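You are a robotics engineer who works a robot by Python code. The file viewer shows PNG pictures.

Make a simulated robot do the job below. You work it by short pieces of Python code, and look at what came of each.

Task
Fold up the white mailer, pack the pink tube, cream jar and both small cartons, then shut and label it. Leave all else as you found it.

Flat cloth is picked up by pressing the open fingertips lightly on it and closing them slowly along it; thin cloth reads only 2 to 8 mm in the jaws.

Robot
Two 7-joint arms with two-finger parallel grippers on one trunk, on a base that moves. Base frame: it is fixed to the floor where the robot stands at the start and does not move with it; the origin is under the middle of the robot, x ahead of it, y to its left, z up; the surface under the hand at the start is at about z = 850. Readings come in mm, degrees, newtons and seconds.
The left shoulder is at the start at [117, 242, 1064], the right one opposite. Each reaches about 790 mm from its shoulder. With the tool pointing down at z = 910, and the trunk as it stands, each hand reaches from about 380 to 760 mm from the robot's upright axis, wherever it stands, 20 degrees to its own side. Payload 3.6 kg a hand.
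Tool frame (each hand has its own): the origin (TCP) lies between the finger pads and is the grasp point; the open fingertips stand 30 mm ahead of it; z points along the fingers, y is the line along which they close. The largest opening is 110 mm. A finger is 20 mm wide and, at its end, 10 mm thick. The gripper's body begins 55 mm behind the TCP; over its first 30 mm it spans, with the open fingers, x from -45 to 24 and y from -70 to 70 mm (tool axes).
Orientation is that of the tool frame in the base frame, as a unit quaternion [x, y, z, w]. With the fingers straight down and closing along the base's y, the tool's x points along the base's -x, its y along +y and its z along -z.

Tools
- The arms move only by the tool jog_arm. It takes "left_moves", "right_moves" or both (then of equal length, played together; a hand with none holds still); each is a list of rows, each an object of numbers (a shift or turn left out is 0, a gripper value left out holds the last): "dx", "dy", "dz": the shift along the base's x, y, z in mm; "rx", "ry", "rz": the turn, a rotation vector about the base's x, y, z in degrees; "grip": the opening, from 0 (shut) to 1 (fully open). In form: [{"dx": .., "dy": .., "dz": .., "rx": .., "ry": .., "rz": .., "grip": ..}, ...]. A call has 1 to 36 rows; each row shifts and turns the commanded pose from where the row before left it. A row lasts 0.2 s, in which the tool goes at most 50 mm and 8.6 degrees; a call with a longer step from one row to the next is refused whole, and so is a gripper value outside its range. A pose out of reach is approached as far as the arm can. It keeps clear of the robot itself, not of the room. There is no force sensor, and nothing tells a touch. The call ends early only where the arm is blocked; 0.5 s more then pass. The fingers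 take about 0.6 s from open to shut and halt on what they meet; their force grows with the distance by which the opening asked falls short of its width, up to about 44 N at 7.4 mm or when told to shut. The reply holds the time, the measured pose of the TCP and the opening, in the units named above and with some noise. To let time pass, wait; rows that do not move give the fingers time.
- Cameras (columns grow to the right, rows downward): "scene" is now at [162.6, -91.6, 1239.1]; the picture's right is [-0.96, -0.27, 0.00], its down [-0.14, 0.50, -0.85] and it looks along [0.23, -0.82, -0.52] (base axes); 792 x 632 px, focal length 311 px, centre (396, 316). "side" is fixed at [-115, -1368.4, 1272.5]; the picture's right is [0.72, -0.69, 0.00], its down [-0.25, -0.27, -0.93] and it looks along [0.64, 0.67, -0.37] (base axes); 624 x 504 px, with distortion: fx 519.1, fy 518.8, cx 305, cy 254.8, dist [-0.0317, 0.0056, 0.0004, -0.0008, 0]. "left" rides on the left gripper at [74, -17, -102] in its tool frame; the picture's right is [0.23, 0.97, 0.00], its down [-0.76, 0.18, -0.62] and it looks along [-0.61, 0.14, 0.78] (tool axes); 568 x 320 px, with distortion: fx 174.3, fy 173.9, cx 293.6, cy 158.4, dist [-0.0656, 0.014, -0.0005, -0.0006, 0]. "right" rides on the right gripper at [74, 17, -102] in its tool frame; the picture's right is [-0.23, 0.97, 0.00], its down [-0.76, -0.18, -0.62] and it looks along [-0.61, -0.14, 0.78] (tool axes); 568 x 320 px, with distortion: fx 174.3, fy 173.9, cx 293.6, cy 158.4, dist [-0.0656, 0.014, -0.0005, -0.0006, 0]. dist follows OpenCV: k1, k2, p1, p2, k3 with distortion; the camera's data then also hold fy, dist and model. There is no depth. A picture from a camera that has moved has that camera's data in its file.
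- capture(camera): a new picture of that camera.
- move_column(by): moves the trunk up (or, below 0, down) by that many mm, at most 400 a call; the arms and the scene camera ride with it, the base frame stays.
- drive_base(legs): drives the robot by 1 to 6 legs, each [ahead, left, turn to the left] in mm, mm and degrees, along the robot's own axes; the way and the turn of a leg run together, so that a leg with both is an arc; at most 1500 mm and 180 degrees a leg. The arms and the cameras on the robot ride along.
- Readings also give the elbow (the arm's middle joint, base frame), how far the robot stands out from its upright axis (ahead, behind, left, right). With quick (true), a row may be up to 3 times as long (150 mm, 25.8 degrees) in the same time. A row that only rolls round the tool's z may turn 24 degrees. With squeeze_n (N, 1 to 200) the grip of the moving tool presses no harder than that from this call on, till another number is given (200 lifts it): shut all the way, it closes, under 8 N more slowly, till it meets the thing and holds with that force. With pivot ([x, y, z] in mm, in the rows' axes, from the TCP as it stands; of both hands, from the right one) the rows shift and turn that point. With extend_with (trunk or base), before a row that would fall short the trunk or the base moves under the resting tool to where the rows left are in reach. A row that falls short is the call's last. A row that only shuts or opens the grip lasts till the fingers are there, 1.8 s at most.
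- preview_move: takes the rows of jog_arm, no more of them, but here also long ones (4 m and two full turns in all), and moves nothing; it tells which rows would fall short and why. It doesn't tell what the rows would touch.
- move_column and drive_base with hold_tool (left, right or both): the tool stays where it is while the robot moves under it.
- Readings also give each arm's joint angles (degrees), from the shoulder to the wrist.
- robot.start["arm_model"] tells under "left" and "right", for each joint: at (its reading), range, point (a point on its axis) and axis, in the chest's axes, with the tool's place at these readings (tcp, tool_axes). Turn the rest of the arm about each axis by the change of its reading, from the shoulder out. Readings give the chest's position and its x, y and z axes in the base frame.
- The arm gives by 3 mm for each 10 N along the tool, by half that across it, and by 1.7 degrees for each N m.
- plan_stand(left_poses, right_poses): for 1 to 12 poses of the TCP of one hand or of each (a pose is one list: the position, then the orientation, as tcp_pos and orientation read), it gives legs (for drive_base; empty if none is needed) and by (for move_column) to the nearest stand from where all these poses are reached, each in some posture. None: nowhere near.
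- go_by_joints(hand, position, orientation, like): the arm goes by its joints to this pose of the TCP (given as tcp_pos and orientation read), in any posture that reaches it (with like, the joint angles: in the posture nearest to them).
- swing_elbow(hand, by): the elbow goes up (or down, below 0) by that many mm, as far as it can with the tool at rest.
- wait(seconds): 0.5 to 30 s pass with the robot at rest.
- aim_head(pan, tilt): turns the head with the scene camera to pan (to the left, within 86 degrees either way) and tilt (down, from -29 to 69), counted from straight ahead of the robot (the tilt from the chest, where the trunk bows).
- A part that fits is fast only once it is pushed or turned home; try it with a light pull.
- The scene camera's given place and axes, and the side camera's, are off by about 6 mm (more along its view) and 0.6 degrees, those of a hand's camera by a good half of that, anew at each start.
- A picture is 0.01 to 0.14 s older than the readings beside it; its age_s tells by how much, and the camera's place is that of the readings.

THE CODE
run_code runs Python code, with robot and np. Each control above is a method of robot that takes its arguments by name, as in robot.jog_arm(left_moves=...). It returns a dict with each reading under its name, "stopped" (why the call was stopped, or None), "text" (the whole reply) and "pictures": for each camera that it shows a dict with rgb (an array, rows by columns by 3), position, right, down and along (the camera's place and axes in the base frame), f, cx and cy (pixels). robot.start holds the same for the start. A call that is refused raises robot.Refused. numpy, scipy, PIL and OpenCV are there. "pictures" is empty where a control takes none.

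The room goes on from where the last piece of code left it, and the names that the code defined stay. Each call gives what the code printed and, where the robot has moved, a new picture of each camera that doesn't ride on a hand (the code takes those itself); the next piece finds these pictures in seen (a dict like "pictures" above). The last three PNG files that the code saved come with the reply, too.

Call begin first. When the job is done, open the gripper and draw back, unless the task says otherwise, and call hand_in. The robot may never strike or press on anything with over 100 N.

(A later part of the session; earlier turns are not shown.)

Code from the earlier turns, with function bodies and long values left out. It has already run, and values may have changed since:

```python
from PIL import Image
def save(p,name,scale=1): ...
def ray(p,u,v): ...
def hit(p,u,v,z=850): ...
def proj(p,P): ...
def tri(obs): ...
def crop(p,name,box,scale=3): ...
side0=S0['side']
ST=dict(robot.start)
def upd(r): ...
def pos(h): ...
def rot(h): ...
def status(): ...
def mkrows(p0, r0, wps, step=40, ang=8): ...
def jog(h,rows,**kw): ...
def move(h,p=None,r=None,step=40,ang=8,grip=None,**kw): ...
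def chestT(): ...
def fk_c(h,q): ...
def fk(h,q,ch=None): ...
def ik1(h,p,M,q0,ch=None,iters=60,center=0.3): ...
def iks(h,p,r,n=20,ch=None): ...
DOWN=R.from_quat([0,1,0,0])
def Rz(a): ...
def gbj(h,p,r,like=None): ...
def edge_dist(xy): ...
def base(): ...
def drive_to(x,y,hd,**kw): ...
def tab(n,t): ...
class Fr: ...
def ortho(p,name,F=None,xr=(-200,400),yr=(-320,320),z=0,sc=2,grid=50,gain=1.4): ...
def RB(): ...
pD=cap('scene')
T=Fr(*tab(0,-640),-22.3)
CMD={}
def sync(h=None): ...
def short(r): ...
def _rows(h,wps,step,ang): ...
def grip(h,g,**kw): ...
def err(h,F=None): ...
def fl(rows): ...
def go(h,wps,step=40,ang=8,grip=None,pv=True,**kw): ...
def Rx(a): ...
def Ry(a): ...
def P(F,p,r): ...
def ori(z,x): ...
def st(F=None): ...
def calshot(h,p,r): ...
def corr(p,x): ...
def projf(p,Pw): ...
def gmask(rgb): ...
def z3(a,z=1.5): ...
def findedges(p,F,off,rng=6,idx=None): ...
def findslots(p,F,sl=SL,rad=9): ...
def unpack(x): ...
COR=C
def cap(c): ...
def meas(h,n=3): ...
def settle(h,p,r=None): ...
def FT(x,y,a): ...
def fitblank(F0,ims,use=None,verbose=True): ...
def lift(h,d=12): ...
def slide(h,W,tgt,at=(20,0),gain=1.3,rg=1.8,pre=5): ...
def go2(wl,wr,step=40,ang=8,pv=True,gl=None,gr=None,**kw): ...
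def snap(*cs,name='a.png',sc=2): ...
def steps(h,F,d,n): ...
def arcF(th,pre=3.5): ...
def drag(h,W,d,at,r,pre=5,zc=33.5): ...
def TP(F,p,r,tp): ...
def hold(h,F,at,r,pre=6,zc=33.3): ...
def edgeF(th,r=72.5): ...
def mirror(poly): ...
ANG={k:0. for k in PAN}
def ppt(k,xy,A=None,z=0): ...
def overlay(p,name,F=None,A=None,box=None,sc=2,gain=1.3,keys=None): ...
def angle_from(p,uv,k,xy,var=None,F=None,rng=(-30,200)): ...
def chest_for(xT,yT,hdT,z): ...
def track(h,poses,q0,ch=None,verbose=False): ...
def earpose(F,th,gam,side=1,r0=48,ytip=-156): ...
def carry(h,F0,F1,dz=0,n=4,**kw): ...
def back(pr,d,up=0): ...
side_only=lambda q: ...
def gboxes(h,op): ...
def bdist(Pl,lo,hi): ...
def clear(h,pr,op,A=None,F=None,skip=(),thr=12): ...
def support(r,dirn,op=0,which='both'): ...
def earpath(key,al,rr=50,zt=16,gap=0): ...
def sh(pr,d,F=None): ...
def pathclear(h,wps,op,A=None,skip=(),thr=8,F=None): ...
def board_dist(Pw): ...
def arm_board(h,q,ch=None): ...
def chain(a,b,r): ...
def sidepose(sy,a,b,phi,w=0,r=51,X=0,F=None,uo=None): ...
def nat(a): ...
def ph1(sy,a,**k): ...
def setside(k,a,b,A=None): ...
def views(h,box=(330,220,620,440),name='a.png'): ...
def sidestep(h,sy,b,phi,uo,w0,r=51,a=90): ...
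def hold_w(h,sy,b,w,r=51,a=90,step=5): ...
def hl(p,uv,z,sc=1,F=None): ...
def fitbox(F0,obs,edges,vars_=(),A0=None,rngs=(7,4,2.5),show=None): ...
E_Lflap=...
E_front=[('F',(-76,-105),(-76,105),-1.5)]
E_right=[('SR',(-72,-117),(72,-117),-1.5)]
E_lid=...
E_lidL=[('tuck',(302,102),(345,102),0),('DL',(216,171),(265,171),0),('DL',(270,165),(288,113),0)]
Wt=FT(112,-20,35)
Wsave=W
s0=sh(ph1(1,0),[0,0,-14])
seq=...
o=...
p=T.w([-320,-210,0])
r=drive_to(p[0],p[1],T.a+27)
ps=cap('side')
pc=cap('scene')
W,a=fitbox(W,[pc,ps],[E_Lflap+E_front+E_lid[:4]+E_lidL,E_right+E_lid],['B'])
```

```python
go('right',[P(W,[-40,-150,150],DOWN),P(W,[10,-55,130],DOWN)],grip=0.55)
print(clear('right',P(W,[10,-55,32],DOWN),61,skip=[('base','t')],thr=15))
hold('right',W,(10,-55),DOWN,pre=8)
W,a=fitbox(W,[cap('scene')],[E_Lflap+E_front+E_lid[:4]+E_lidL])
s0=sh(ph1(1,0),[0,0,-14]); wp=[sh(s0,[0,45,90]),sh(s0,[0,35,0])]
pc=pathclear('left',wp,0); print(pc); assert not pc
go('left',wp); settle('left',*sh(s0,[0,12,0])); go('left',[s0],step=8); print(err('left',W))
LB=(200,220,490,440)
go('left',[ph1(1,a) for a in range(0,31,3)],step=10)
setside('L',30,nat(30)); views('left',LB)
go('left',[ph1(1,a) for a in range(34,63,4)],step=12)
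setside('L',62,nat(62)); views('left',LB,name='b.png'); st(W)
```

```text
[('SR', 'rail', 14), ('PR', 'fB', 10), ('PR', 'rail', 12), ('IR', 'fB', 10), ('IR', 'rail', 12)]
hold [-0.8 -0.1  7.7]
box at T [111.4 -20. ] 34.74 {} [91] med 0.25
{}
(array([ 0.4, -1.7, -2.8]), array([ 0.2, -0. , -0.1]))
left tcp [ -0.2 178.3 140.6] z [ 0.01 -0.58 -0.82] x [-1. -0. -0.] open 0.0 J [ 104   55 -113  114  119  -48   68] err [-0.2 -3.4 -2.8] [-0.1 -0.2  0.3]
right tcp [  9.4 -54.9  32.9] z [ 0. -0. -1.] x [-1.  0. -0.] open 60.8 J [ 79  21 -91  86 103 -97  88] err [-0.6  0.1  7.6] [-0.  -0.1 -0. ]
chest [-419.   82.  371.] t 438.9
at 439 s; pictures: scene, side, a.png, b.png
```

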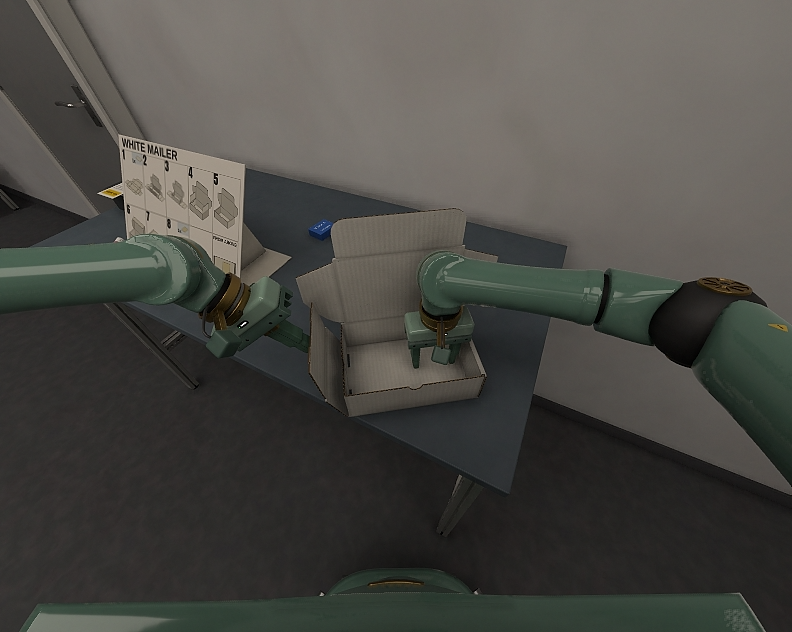

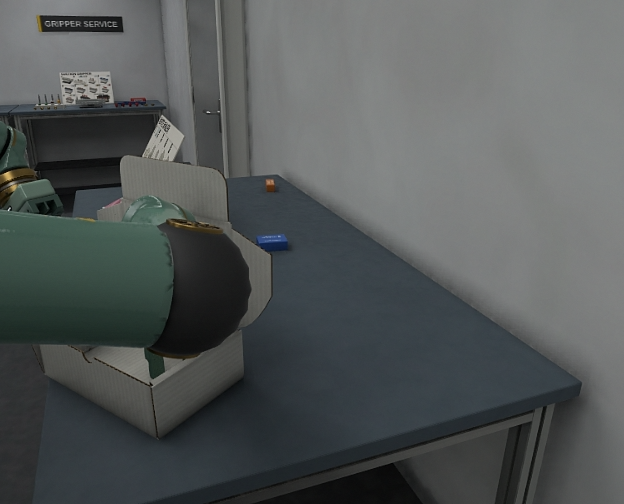

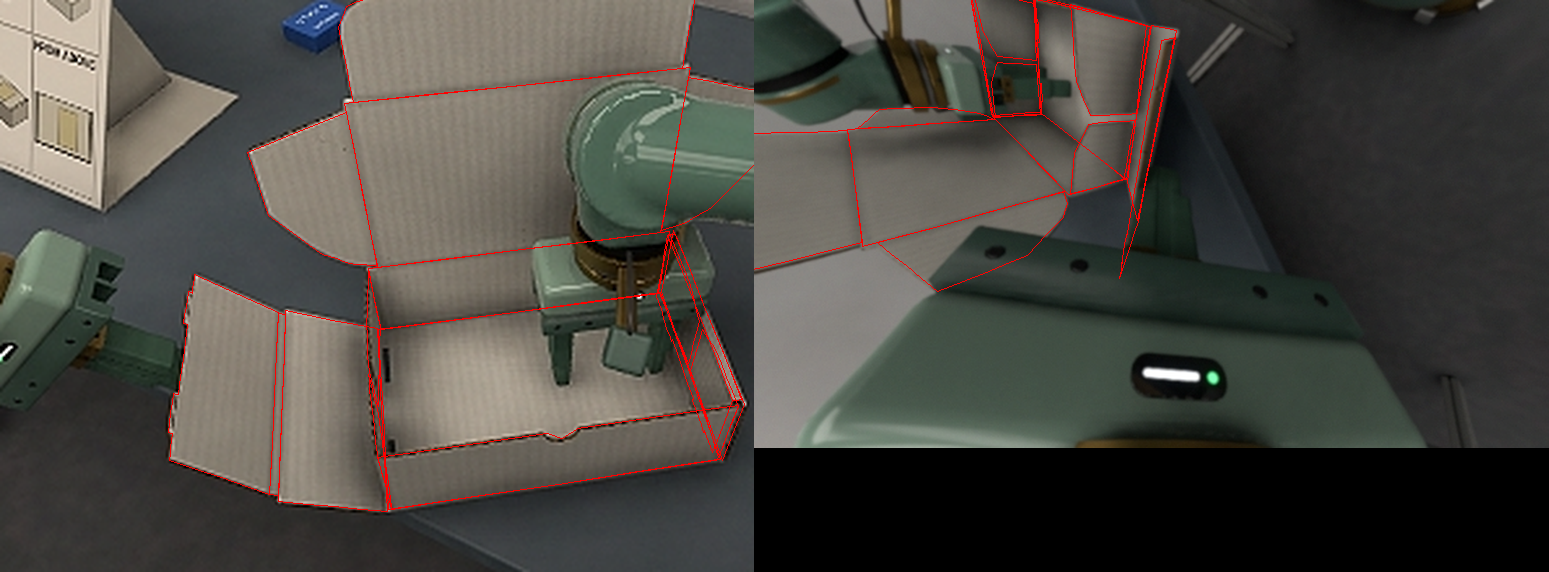

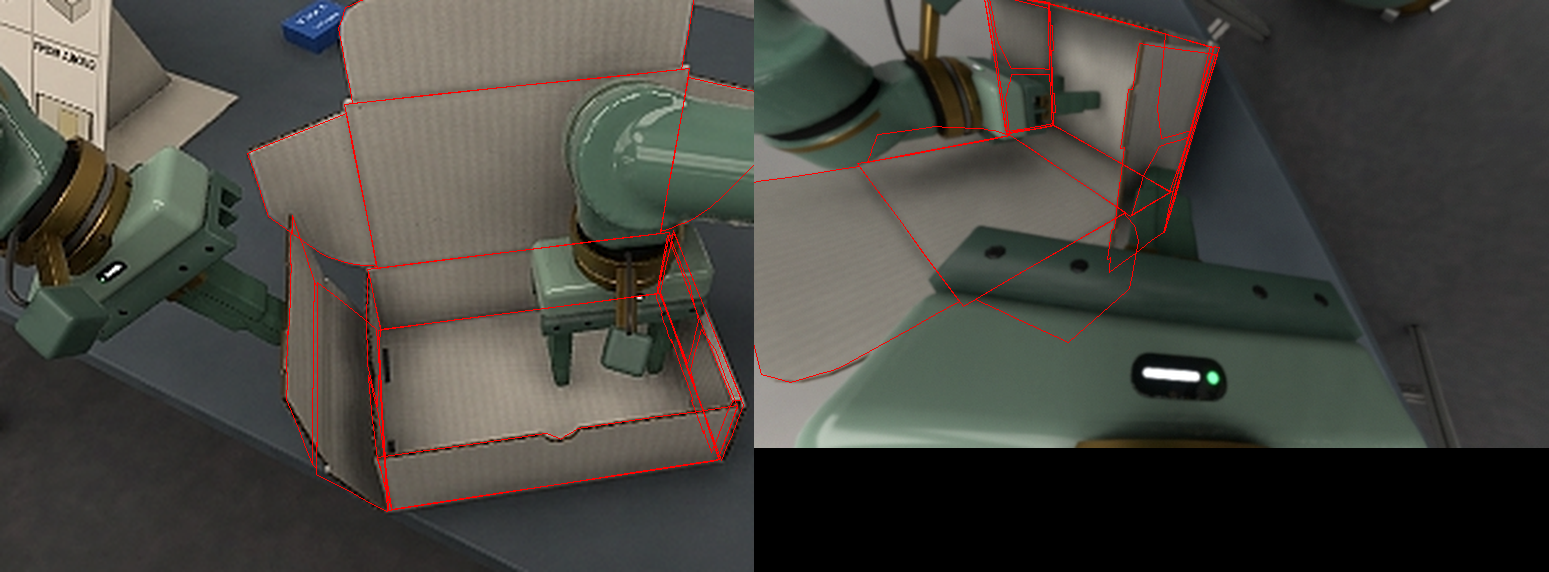

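```python
sync('left')
go('left',[ph1(1,a) for a in range(66,91,4)],step=12); print(err('left',W))
go('left',[sidepose(1,90,40,14)[0],sidepose(1,90,48,10)[0]],step=8); print(err('left',W)); sync('left')
w=sidestep('left',1,62,5,138,0); print(w,ST['left_opening'])
w=sidestep('left',1,75,0,140,w); print(w,ST['left_opening'],err('left',W))
hold_w('left',1,90,w); hold_w('left',1,104,w); print(err('left',W))
setside('L',90,104); views('left',LB)
```

```text
(array([-2. ,  1.3,  0.2]), array([ 0.2,  0. , -0.1]))
(array([0.1, 0.9, 1.6]), array([ 0.1,  0. , -0.3]))
58.11216983559443 58.5
65.21597429301801 65.2 (array([-0.3, -1.7, -1.2]), array([-0.3,  0.2,  0.1]))
(array([ 0.8,  0.9, -0.6]), array([-0.2,  0.1,  0.1]))
at 446 s; pictures: scene, side, a.png
```

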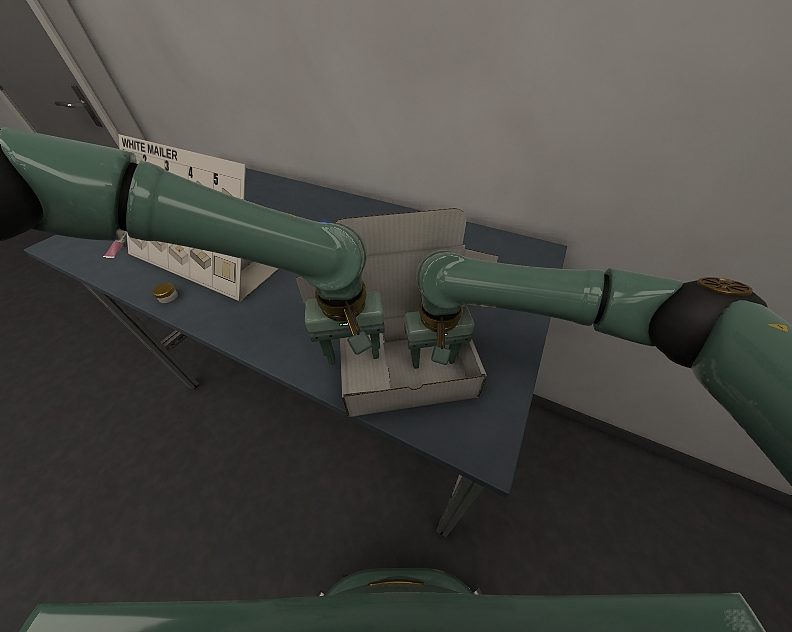

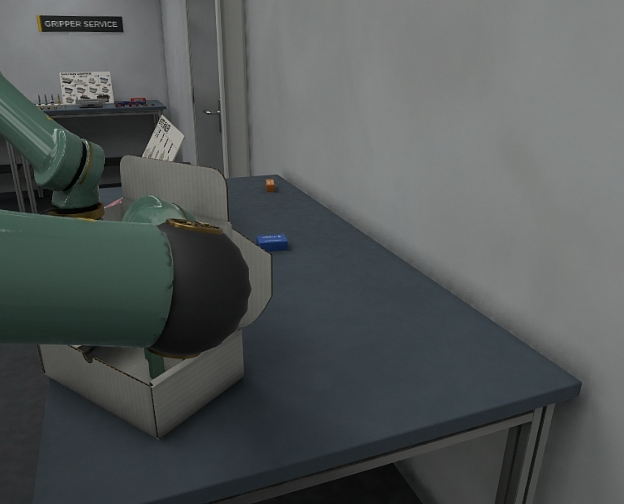

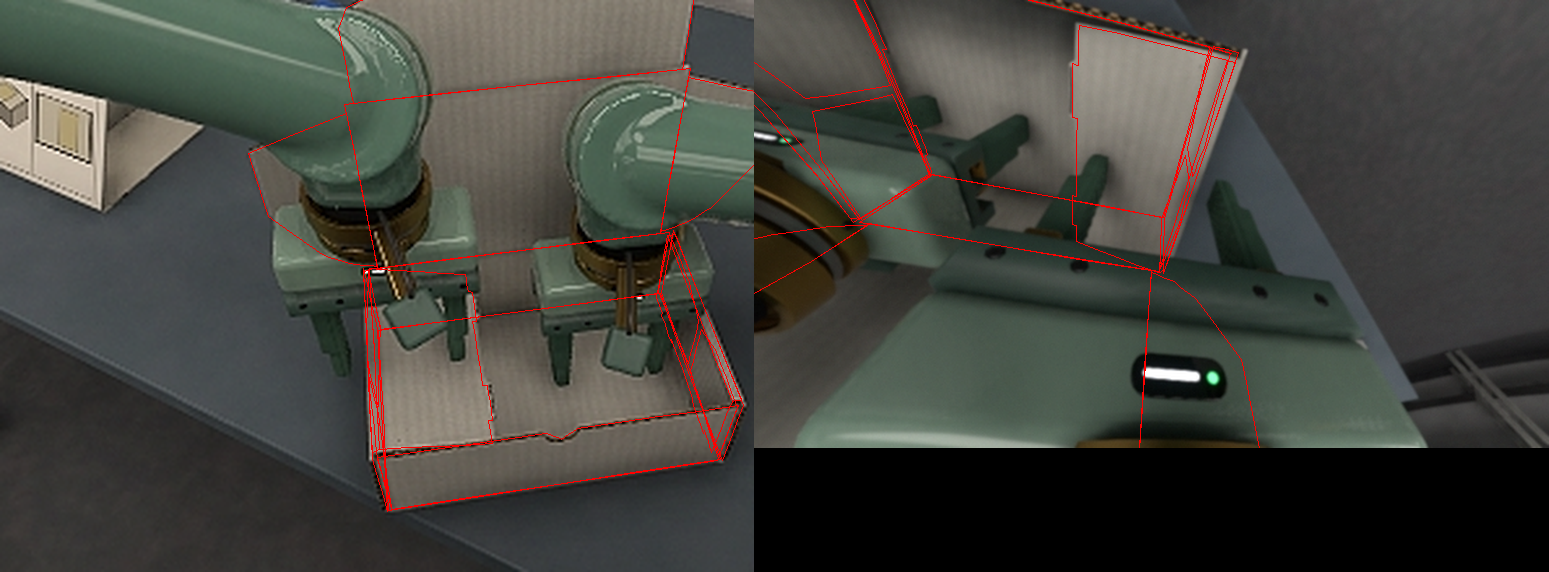

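```python
for b,uo in((110,123),(122,122),(131,121.5),(139,121.3),(146,121.3),(153,121.3),(160,121.3)):
    w=sidestep('left',1,b,0,uo,w); print(b,round(w,1),ST['left_opening'],*err('left',W))
setside('L',90,160); views('left',LB)
w=sidestep('left',1,167,0,121,w); print(round(w,1),ST['left_opening'],*err('left',W))
go('left',[P(W,[0,112.5,56],DOWN)],step=3,pv=False); print(grip('left',0,squeeze_n=200),*err('left',W))
upd(robot.wait(seconds=0.7)); print(ST['left_opening'],*err('left',W))
p1=cap('left'); save(p1,'b.png',2.4)
```

```text
110 59.8 59.5 [-0.9  0.3 -0.7] [-0.2  0.1  0.1]
122 54.9 54.7 [-0.5 -1.2 -0.1] [0.1 0.1 0.2]
131 50.2 50.6 [-0.2 -0.2 -0.6] [0.  0.  0.2]
139 45.4 45.6 [ 0.4  0.8 -0.7] [-0.2 -0.1  0.1]
146 40.8 40.8 [-2.1  0.1 -1.1] [ 0.   0.1 -0. ]
153 35.7 36.1 [-2.3 -0.3 -1.8] [-0.2 -0.1  0.1]
160 30.2 30.4 [-0.  -0.6 -1.5] [-0.3  0.   0.1]
24.1 24.3 [ 0.9  1.2 -2.3] [-0.2 -0.1  0.1]
8.5 [-1.2  2.8  1.1] [0.3 0.2 0.2]
8.5 [-1.1  2.8  1.1] [0.3 0.2 0.2]
at 459 s; pictures: scene, side, a.png, b.png
```

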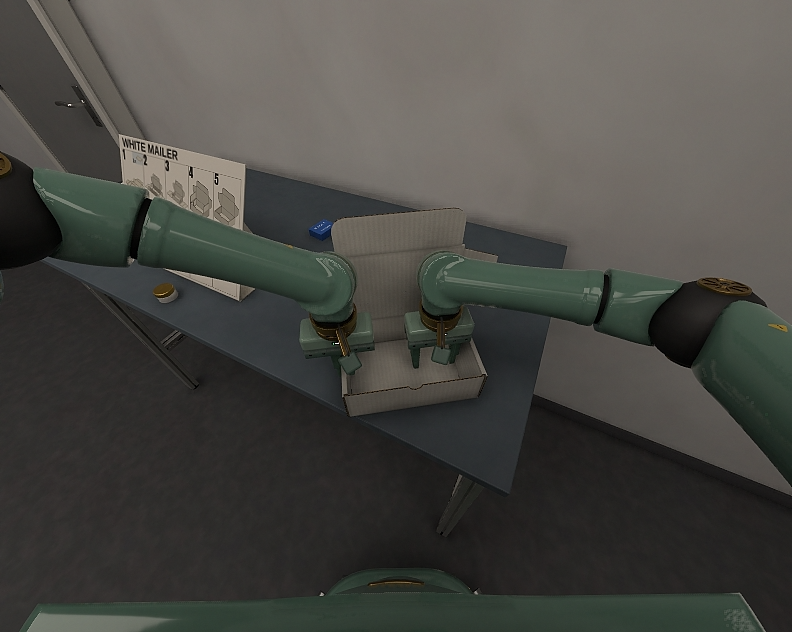

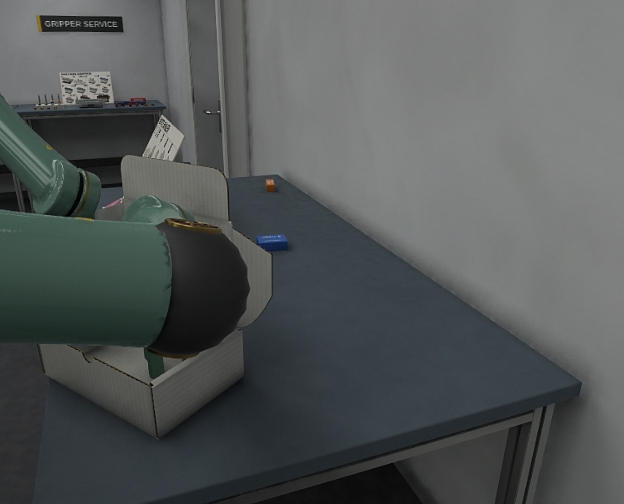

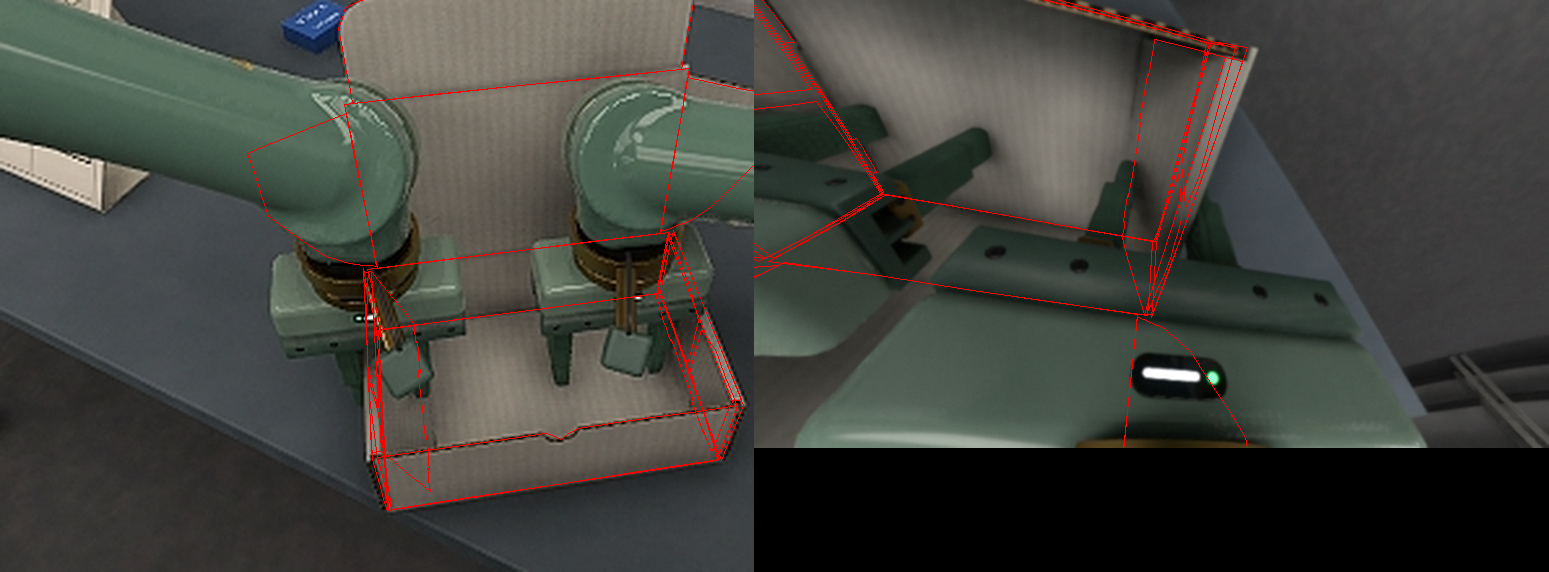

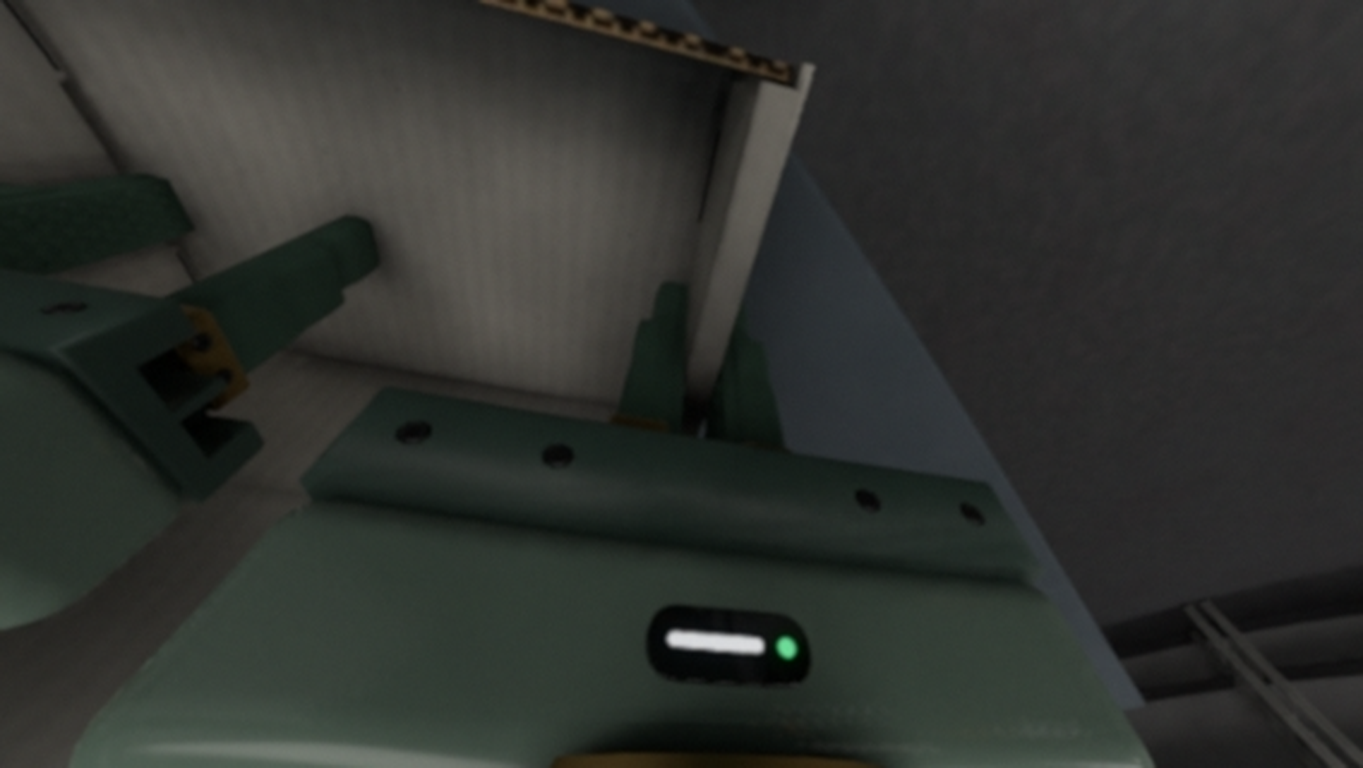

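```python
print(grip('left',16/110)); print(grip('left',40/110)); upd(robot.wait(seconds=1)); p2=cap('left'); setside('L',90,180)
sync('left'); go('left',[P(W,[0,114,135],DOWN),P(W,[-60,280,170],DOWN)],step=25)
lift('right',10); go('right',[P(W,[0,-50,60],DOWN)],step=15)
grip('right',0.1); go('right',[P(W,[35,-55,50],DOWN)] if False else [P(W,[20,-60,50],DOWN)],step=15); p3=cap('right')
go('right',[P(W,[20,55,50],DOWN)],step=25); p4=cap('right')
go('right',[P(W,[0,0,60],DOWN),P(W,[0,0,140],DOWN)],step=25)
save(p3,'a.png',2.2); save(p4,'b.png',2.2); save(p2,'c.png',2)
```

```text
15.6
40.3
at 470 s; pictures: scene, side, a.png, b.png, c.png
```

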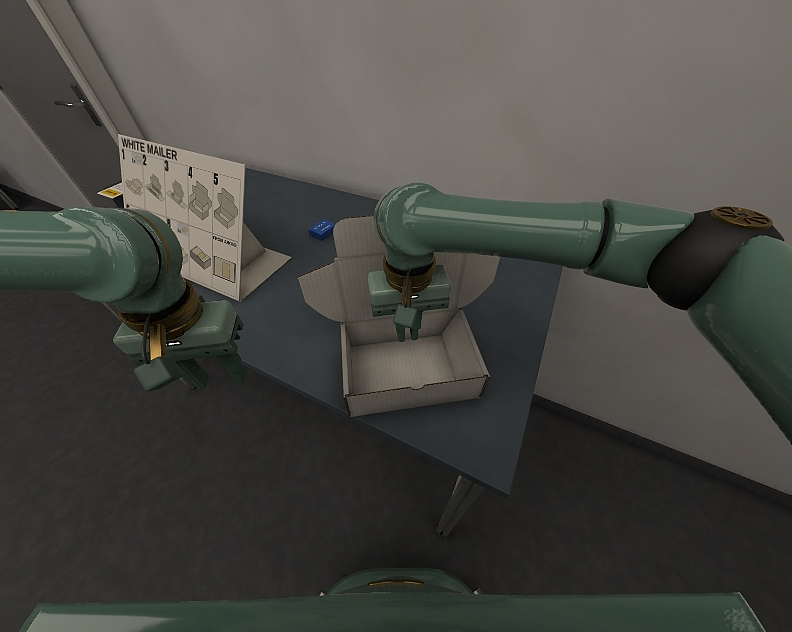

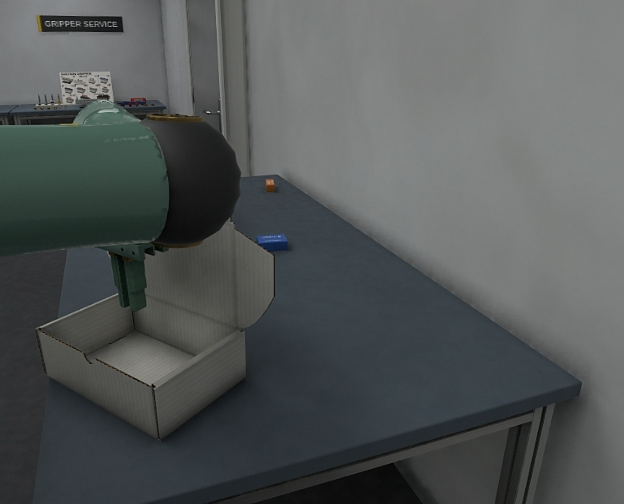

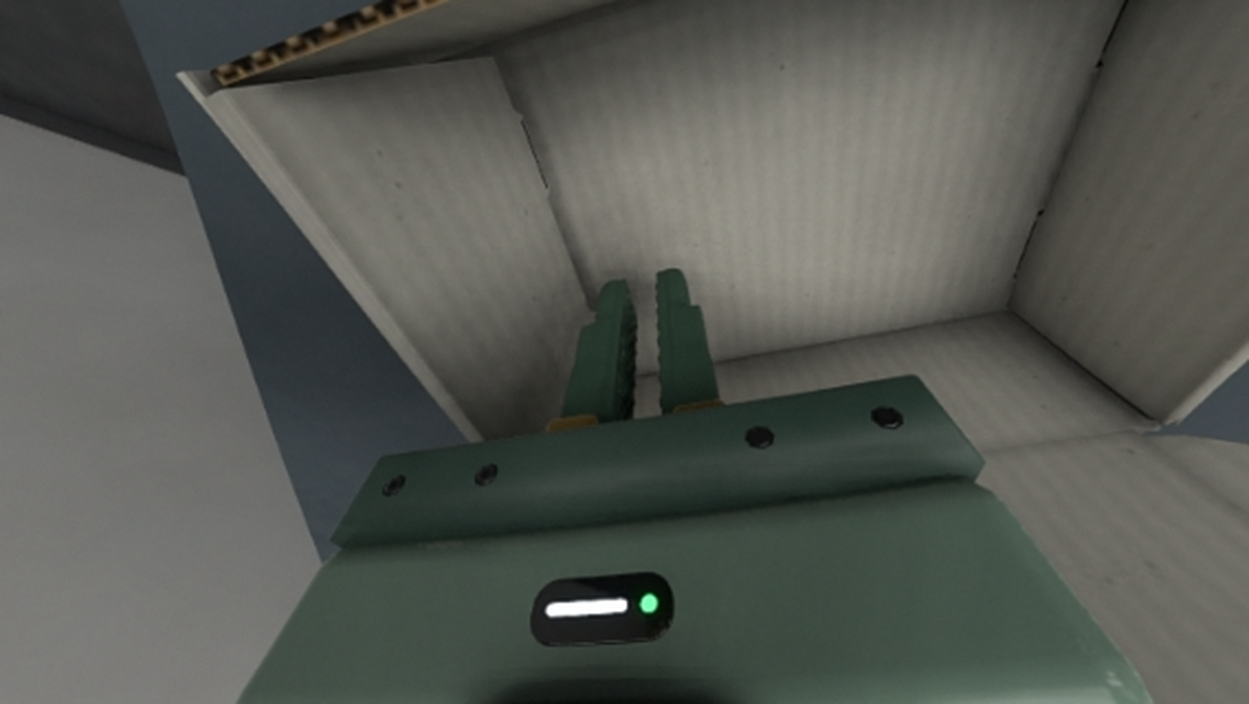

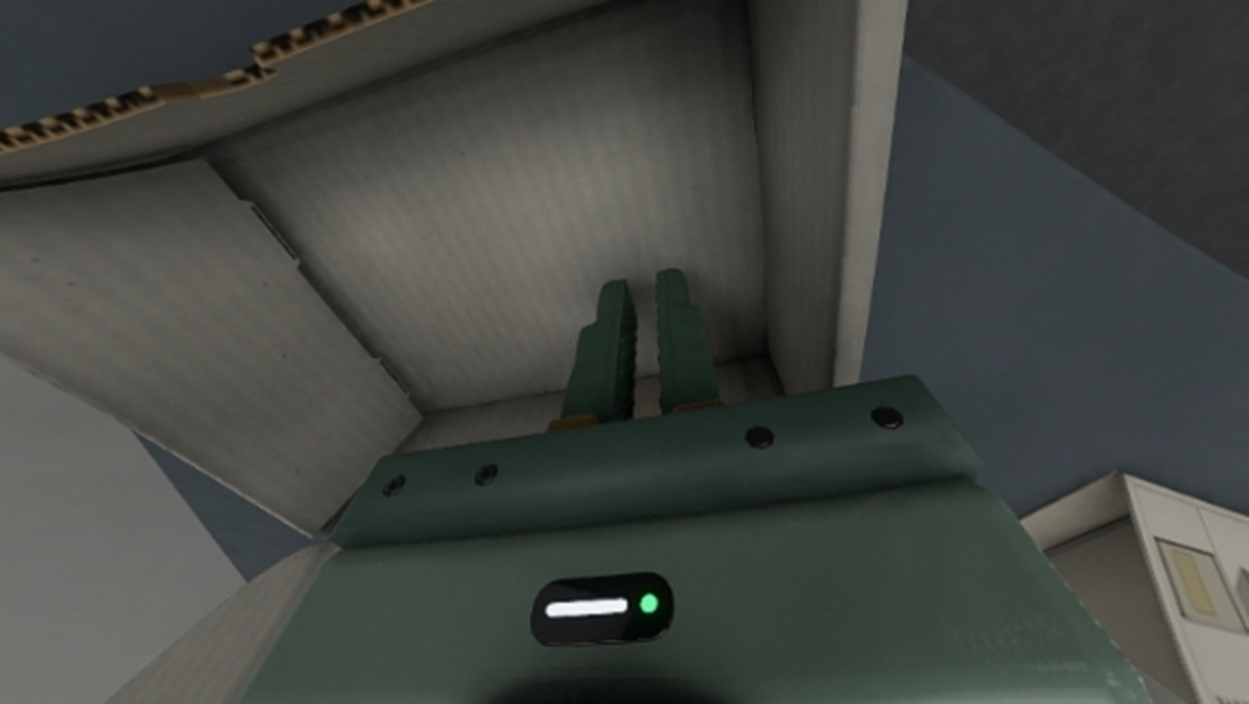

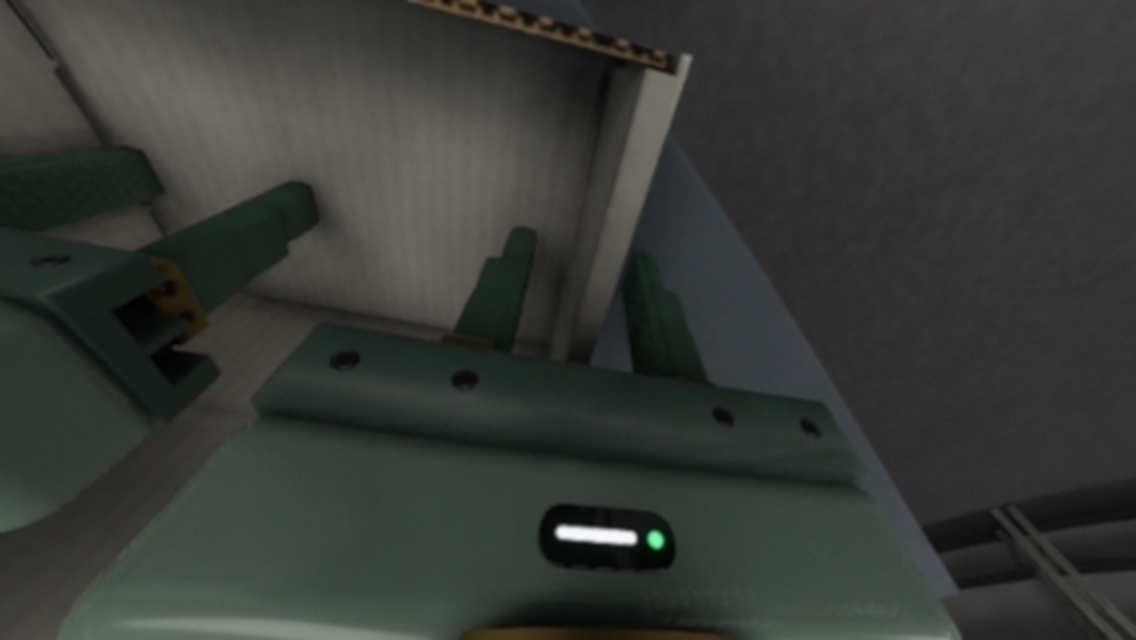

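```python
W,a=fitbox(W,[cap('scene'),cap('side')],[E_front+E_lid+E_lidL,E_right+E_front+E_lid],['B'])
for n,p,uv,z in(('R tab a',p3,(522,118),2.6),('R tab b',p3,(546,187),2.6),('R corner',p3,(495,58),5),('R spine out',p3,(179,73),79),('R spine in',p3,(215,92),79),('L tab',p3,(1100,65),2.6),('L tab2',p3,(1040,212),2.6),
  ('R tab',p4,(255,208),2.6),('R tab2',p4,(297,260),2.6),('L foot',p4,(762,180),2.6),('L out',p4,(893,100),79),('L in',p4,(855,100),79)): print(n,hl(p,uv,z,2.2))
overlay(p3,'a.png',sc=2.2); overlay(cap('side'),'b.png',box=(20,250,300,460),sc=4)
```

```text
box at T [113.5 -22. ] 34.54 {'B': np.float64(88.7)} [46, 48] med 0.21
R tab a [-52.5 -83.7   2.6]
R tab b [-28.4 -84.5   2.6]
R corner [-70.7 -84.4   5. ]
R spine out [ -77.2 -113.3   79. ]
R spine in [ -73.7 -109.9   79. ]
L tab [-25.6 109.2   2.6]
L tab2 [ 24.3 109.1   2.6]
R tab [-52.4 -88.6   2.6]
R tab2 [-28.7 -89.2   2.6]
L foot [-13.8 110.9   2.6]
L out [-46.6 116.7  79. ]
L in [-47.9 110.4  79. ]
at 470 s; pictures: a.png, b.png
```

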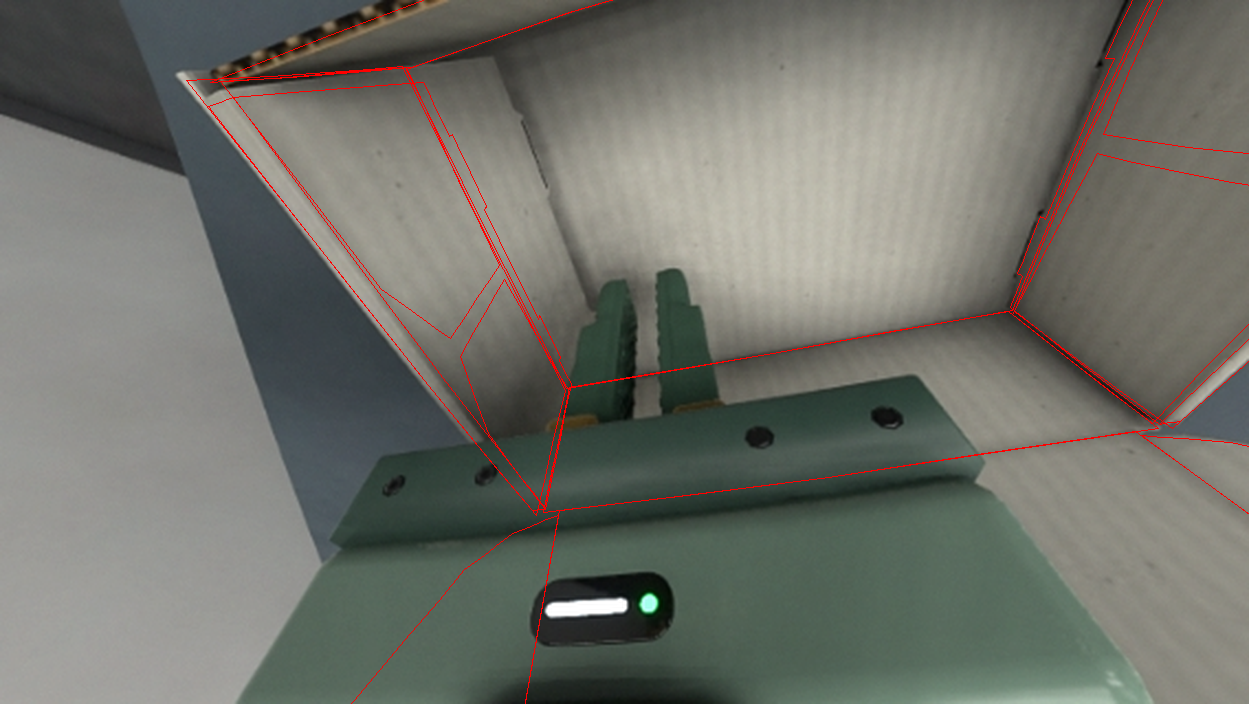

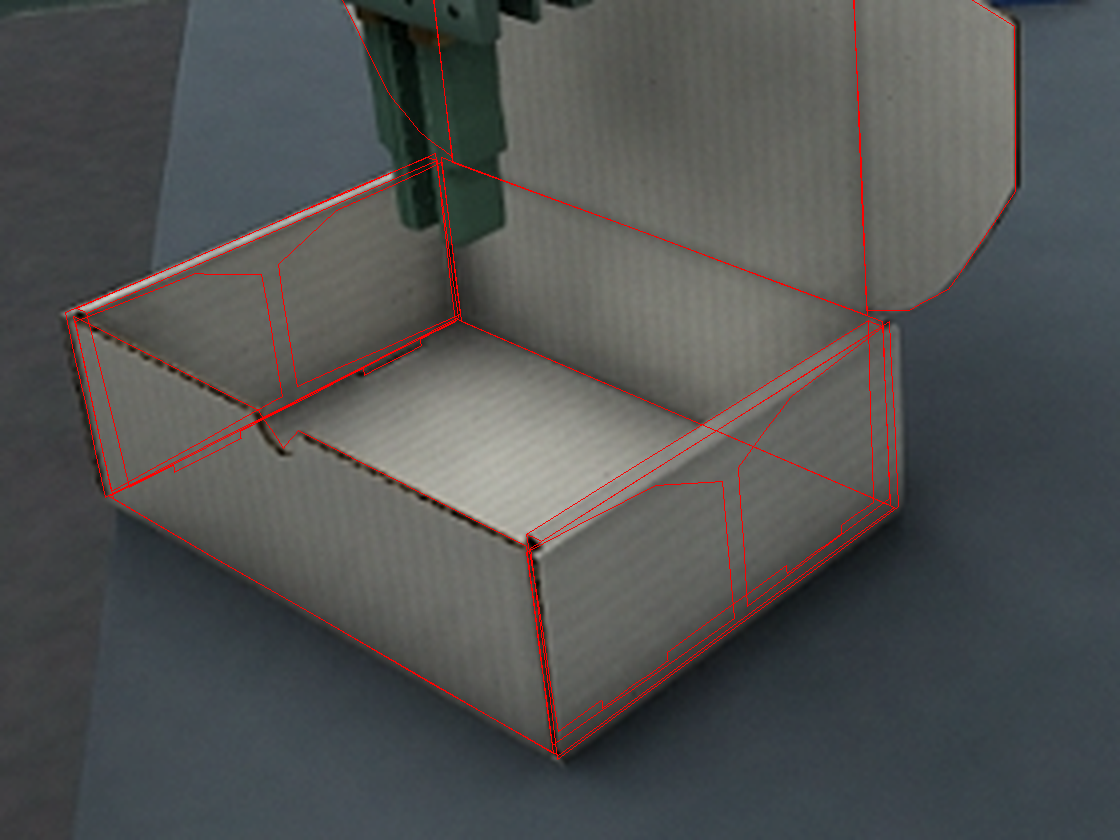

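```python
pn=cap('scene')
Image.fromarray(np.hstack([np.clip(p['rgb'][295:415,420:500]*1.5,0,255).astype('uint8') for p in(pc,pn)])).resize((1120,840),Image.LANCZOS).save('a.png')
go('right',[P(W,[0,-103,135],DOWN)],grip=56/110); settle('right',*P(W,[0,-103,120],DOWN))
go('right',[P(W,[0,-103,54],DOWN)],step=12); print(err('right',W))
for uc,w_ in((104,38),(108,28),(111,21)):
    go('right',[P(W,[0,-uc,54],DOWN)],step=3,pv=False); print(grip('right',w_/110),*err('right',W))
go('right',[P(W,[0,-113,54],DOWN)],step=3,pv=False); print(grip('right',0,squeeze_n=200),*err('right',W))
upd(robot.wait(seconds=0.7)); print(ST['right_opening'],*err('right',W))
p1=cap('right'); crop(p1,'b.png',(220,20,350,190),5)
```

```text
Traceback (most recent call last):
  File "code81", line 3, in <module>
    Image.fromarray(np.hstack([np.clip(p['rgb'][295:415,420:500]*1.5,0,255).astype('uint8') for p in(pc,pn)])).resize((1120,840),Image.LANCZOS).save('a.png')
                                       ~^^^^^^^
KeyError: 'rgb'
at 470 s; pictures: none, as the robot has not moved
```

```python
go('right',[P(W,[0,-103,135],DOWN)],grip=56/110); settle('right',*P(W,[0,-103,120],DOWN))
p0=cap('right')
go('right',[P(W,[0,-103,54],DOWN)],step=12); print(err('right',W))
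for uc,w_ in((104,38),(108,28),(111,21)):
    go('right',[P(W,[0,-uc,54],DOWN)],step=3,pv=False); print(grip('right',w_/110),*err('right',W))
go('right',[P(W,[0,-113,54],DOWN)],step=3,pv=False); print(grip('right',0,squeeze_n=200),*err('right',W))
upd(robot.wait(seconds=0.7)); print(ST['right_opening'],*err('right',W))
p1=cap('right'); crop(p1,'b.png',(220,20,350,190),5); save(p0,'a.png',2)
```

```text
(array([ 0.2, -2.3, -0.9]), array([ 0. ,  0. , -0.3]))
37.7 [-0.  -3.2 -0.4] [ 0.   0.  -0.3]
27.9 [ 1.  -2.8 -0.2] [ 0.1 -0.  -0.3]
21.0 [ 0.5 -1.8 -0.1] [ 0.1 -0.  -0.3]
8.4 [ 1.4 -3.   0.6] [ 0.   0.  -0.8]
8.4 [ 1.5 -3.   0.6] [ 0.   0.  -0.8]
at 480 s; pictures: scene, side, b.png, a.png
```

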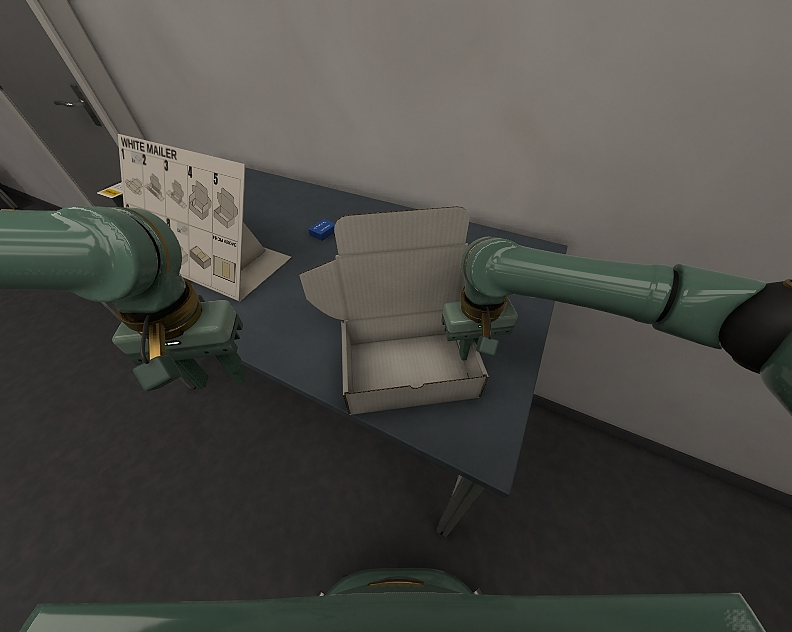

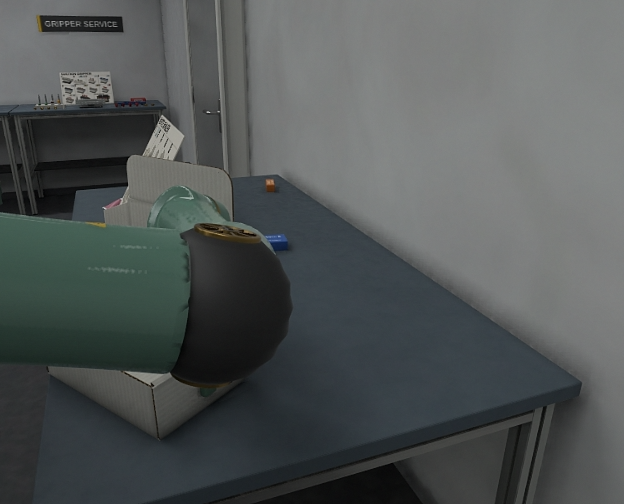

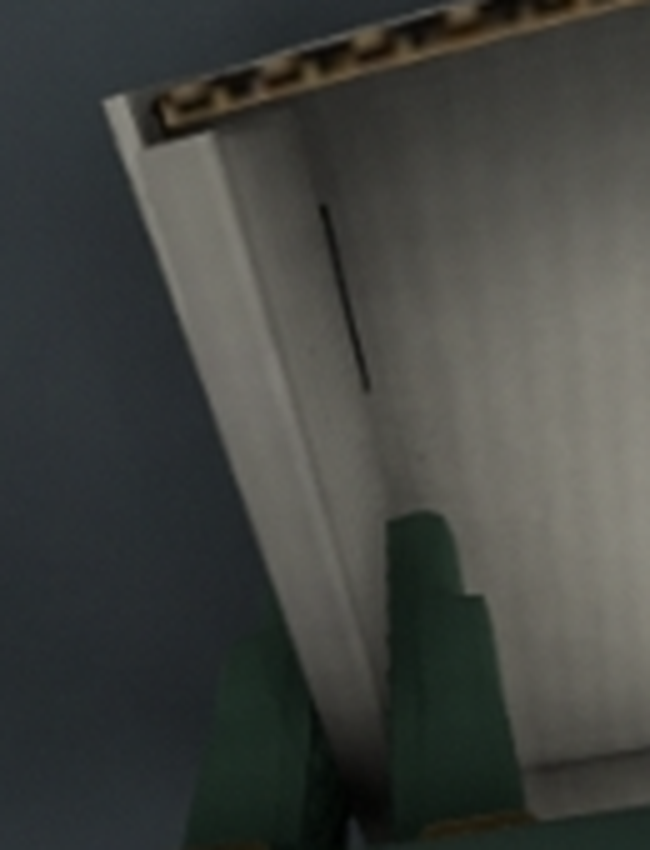

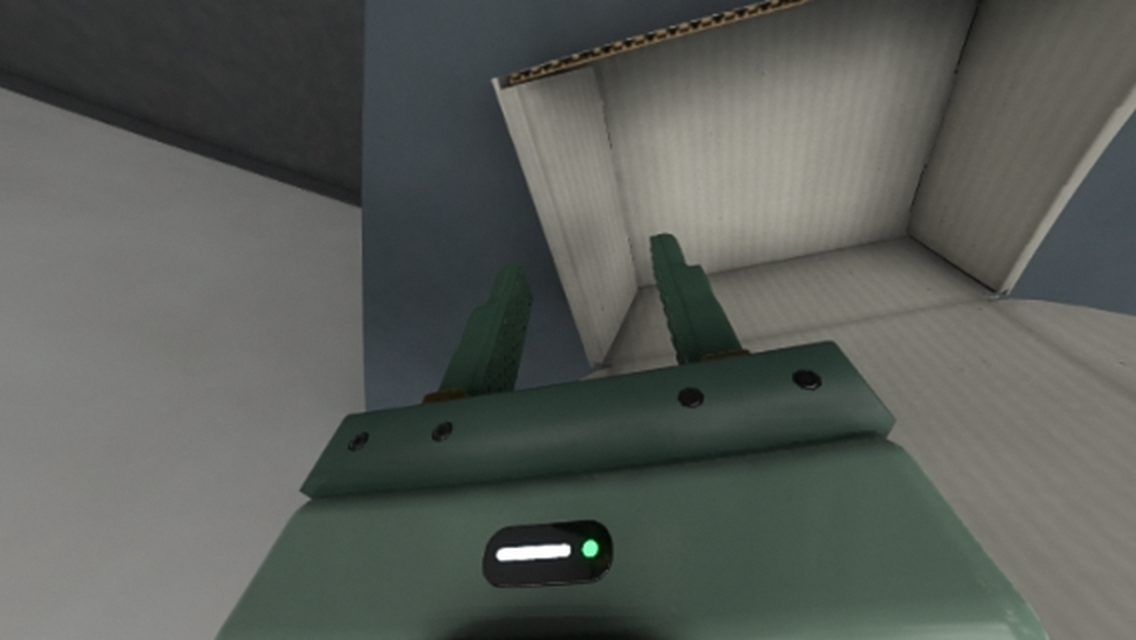

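```python
print(grip('right',0,squeeze_n=12))
steps('right',W,[0,0,-2],4); print(ST['right_opening'])
steps('right',W,[0,0,2],2)
print(grip('right',30/110,squeeze_n=200)); sync('right')
go('right',[P(W,[0,-115,135],DOWN)],step=25)
go('right',[P(W,[10,-50,135],DOWN),P(W,[10,-50,50],DOWN)],step=25,grip=0.1); p3=cap('right')
go('right',[P(W,[10,40,50],DOWN)],step=25); p4=cap('right')
save(p3,'a.png',2.2); save(p4,'b.png',2.2)
```

```text
8.4
[  -0. -113.   52.] [   1.5 -116.    54.6] [ 0.   0.  -0.8]
[  -0. -113.   50.] [   1.5 -116.    54.6] [-0.1  0.  -0.8]
[  -0. -113.   48.] [   1.5 -116.    54.5] [-0.1  0.  -0.8]
[  -0. -113.   46.] [   1.5 -116.    54.5] [-0.1  0.  -0.8]
8.4
[  -0. -113.   48.] [   1.5 -115.8   54.5] [-0.2 -0.1 -0.8]
[  -0. -113.   50.] [   1.5 -115.7   54.5] [-0.4 -0.1 -0.8]
29.6
at 488 s; pictures: scene, side, a.png, b.png
```

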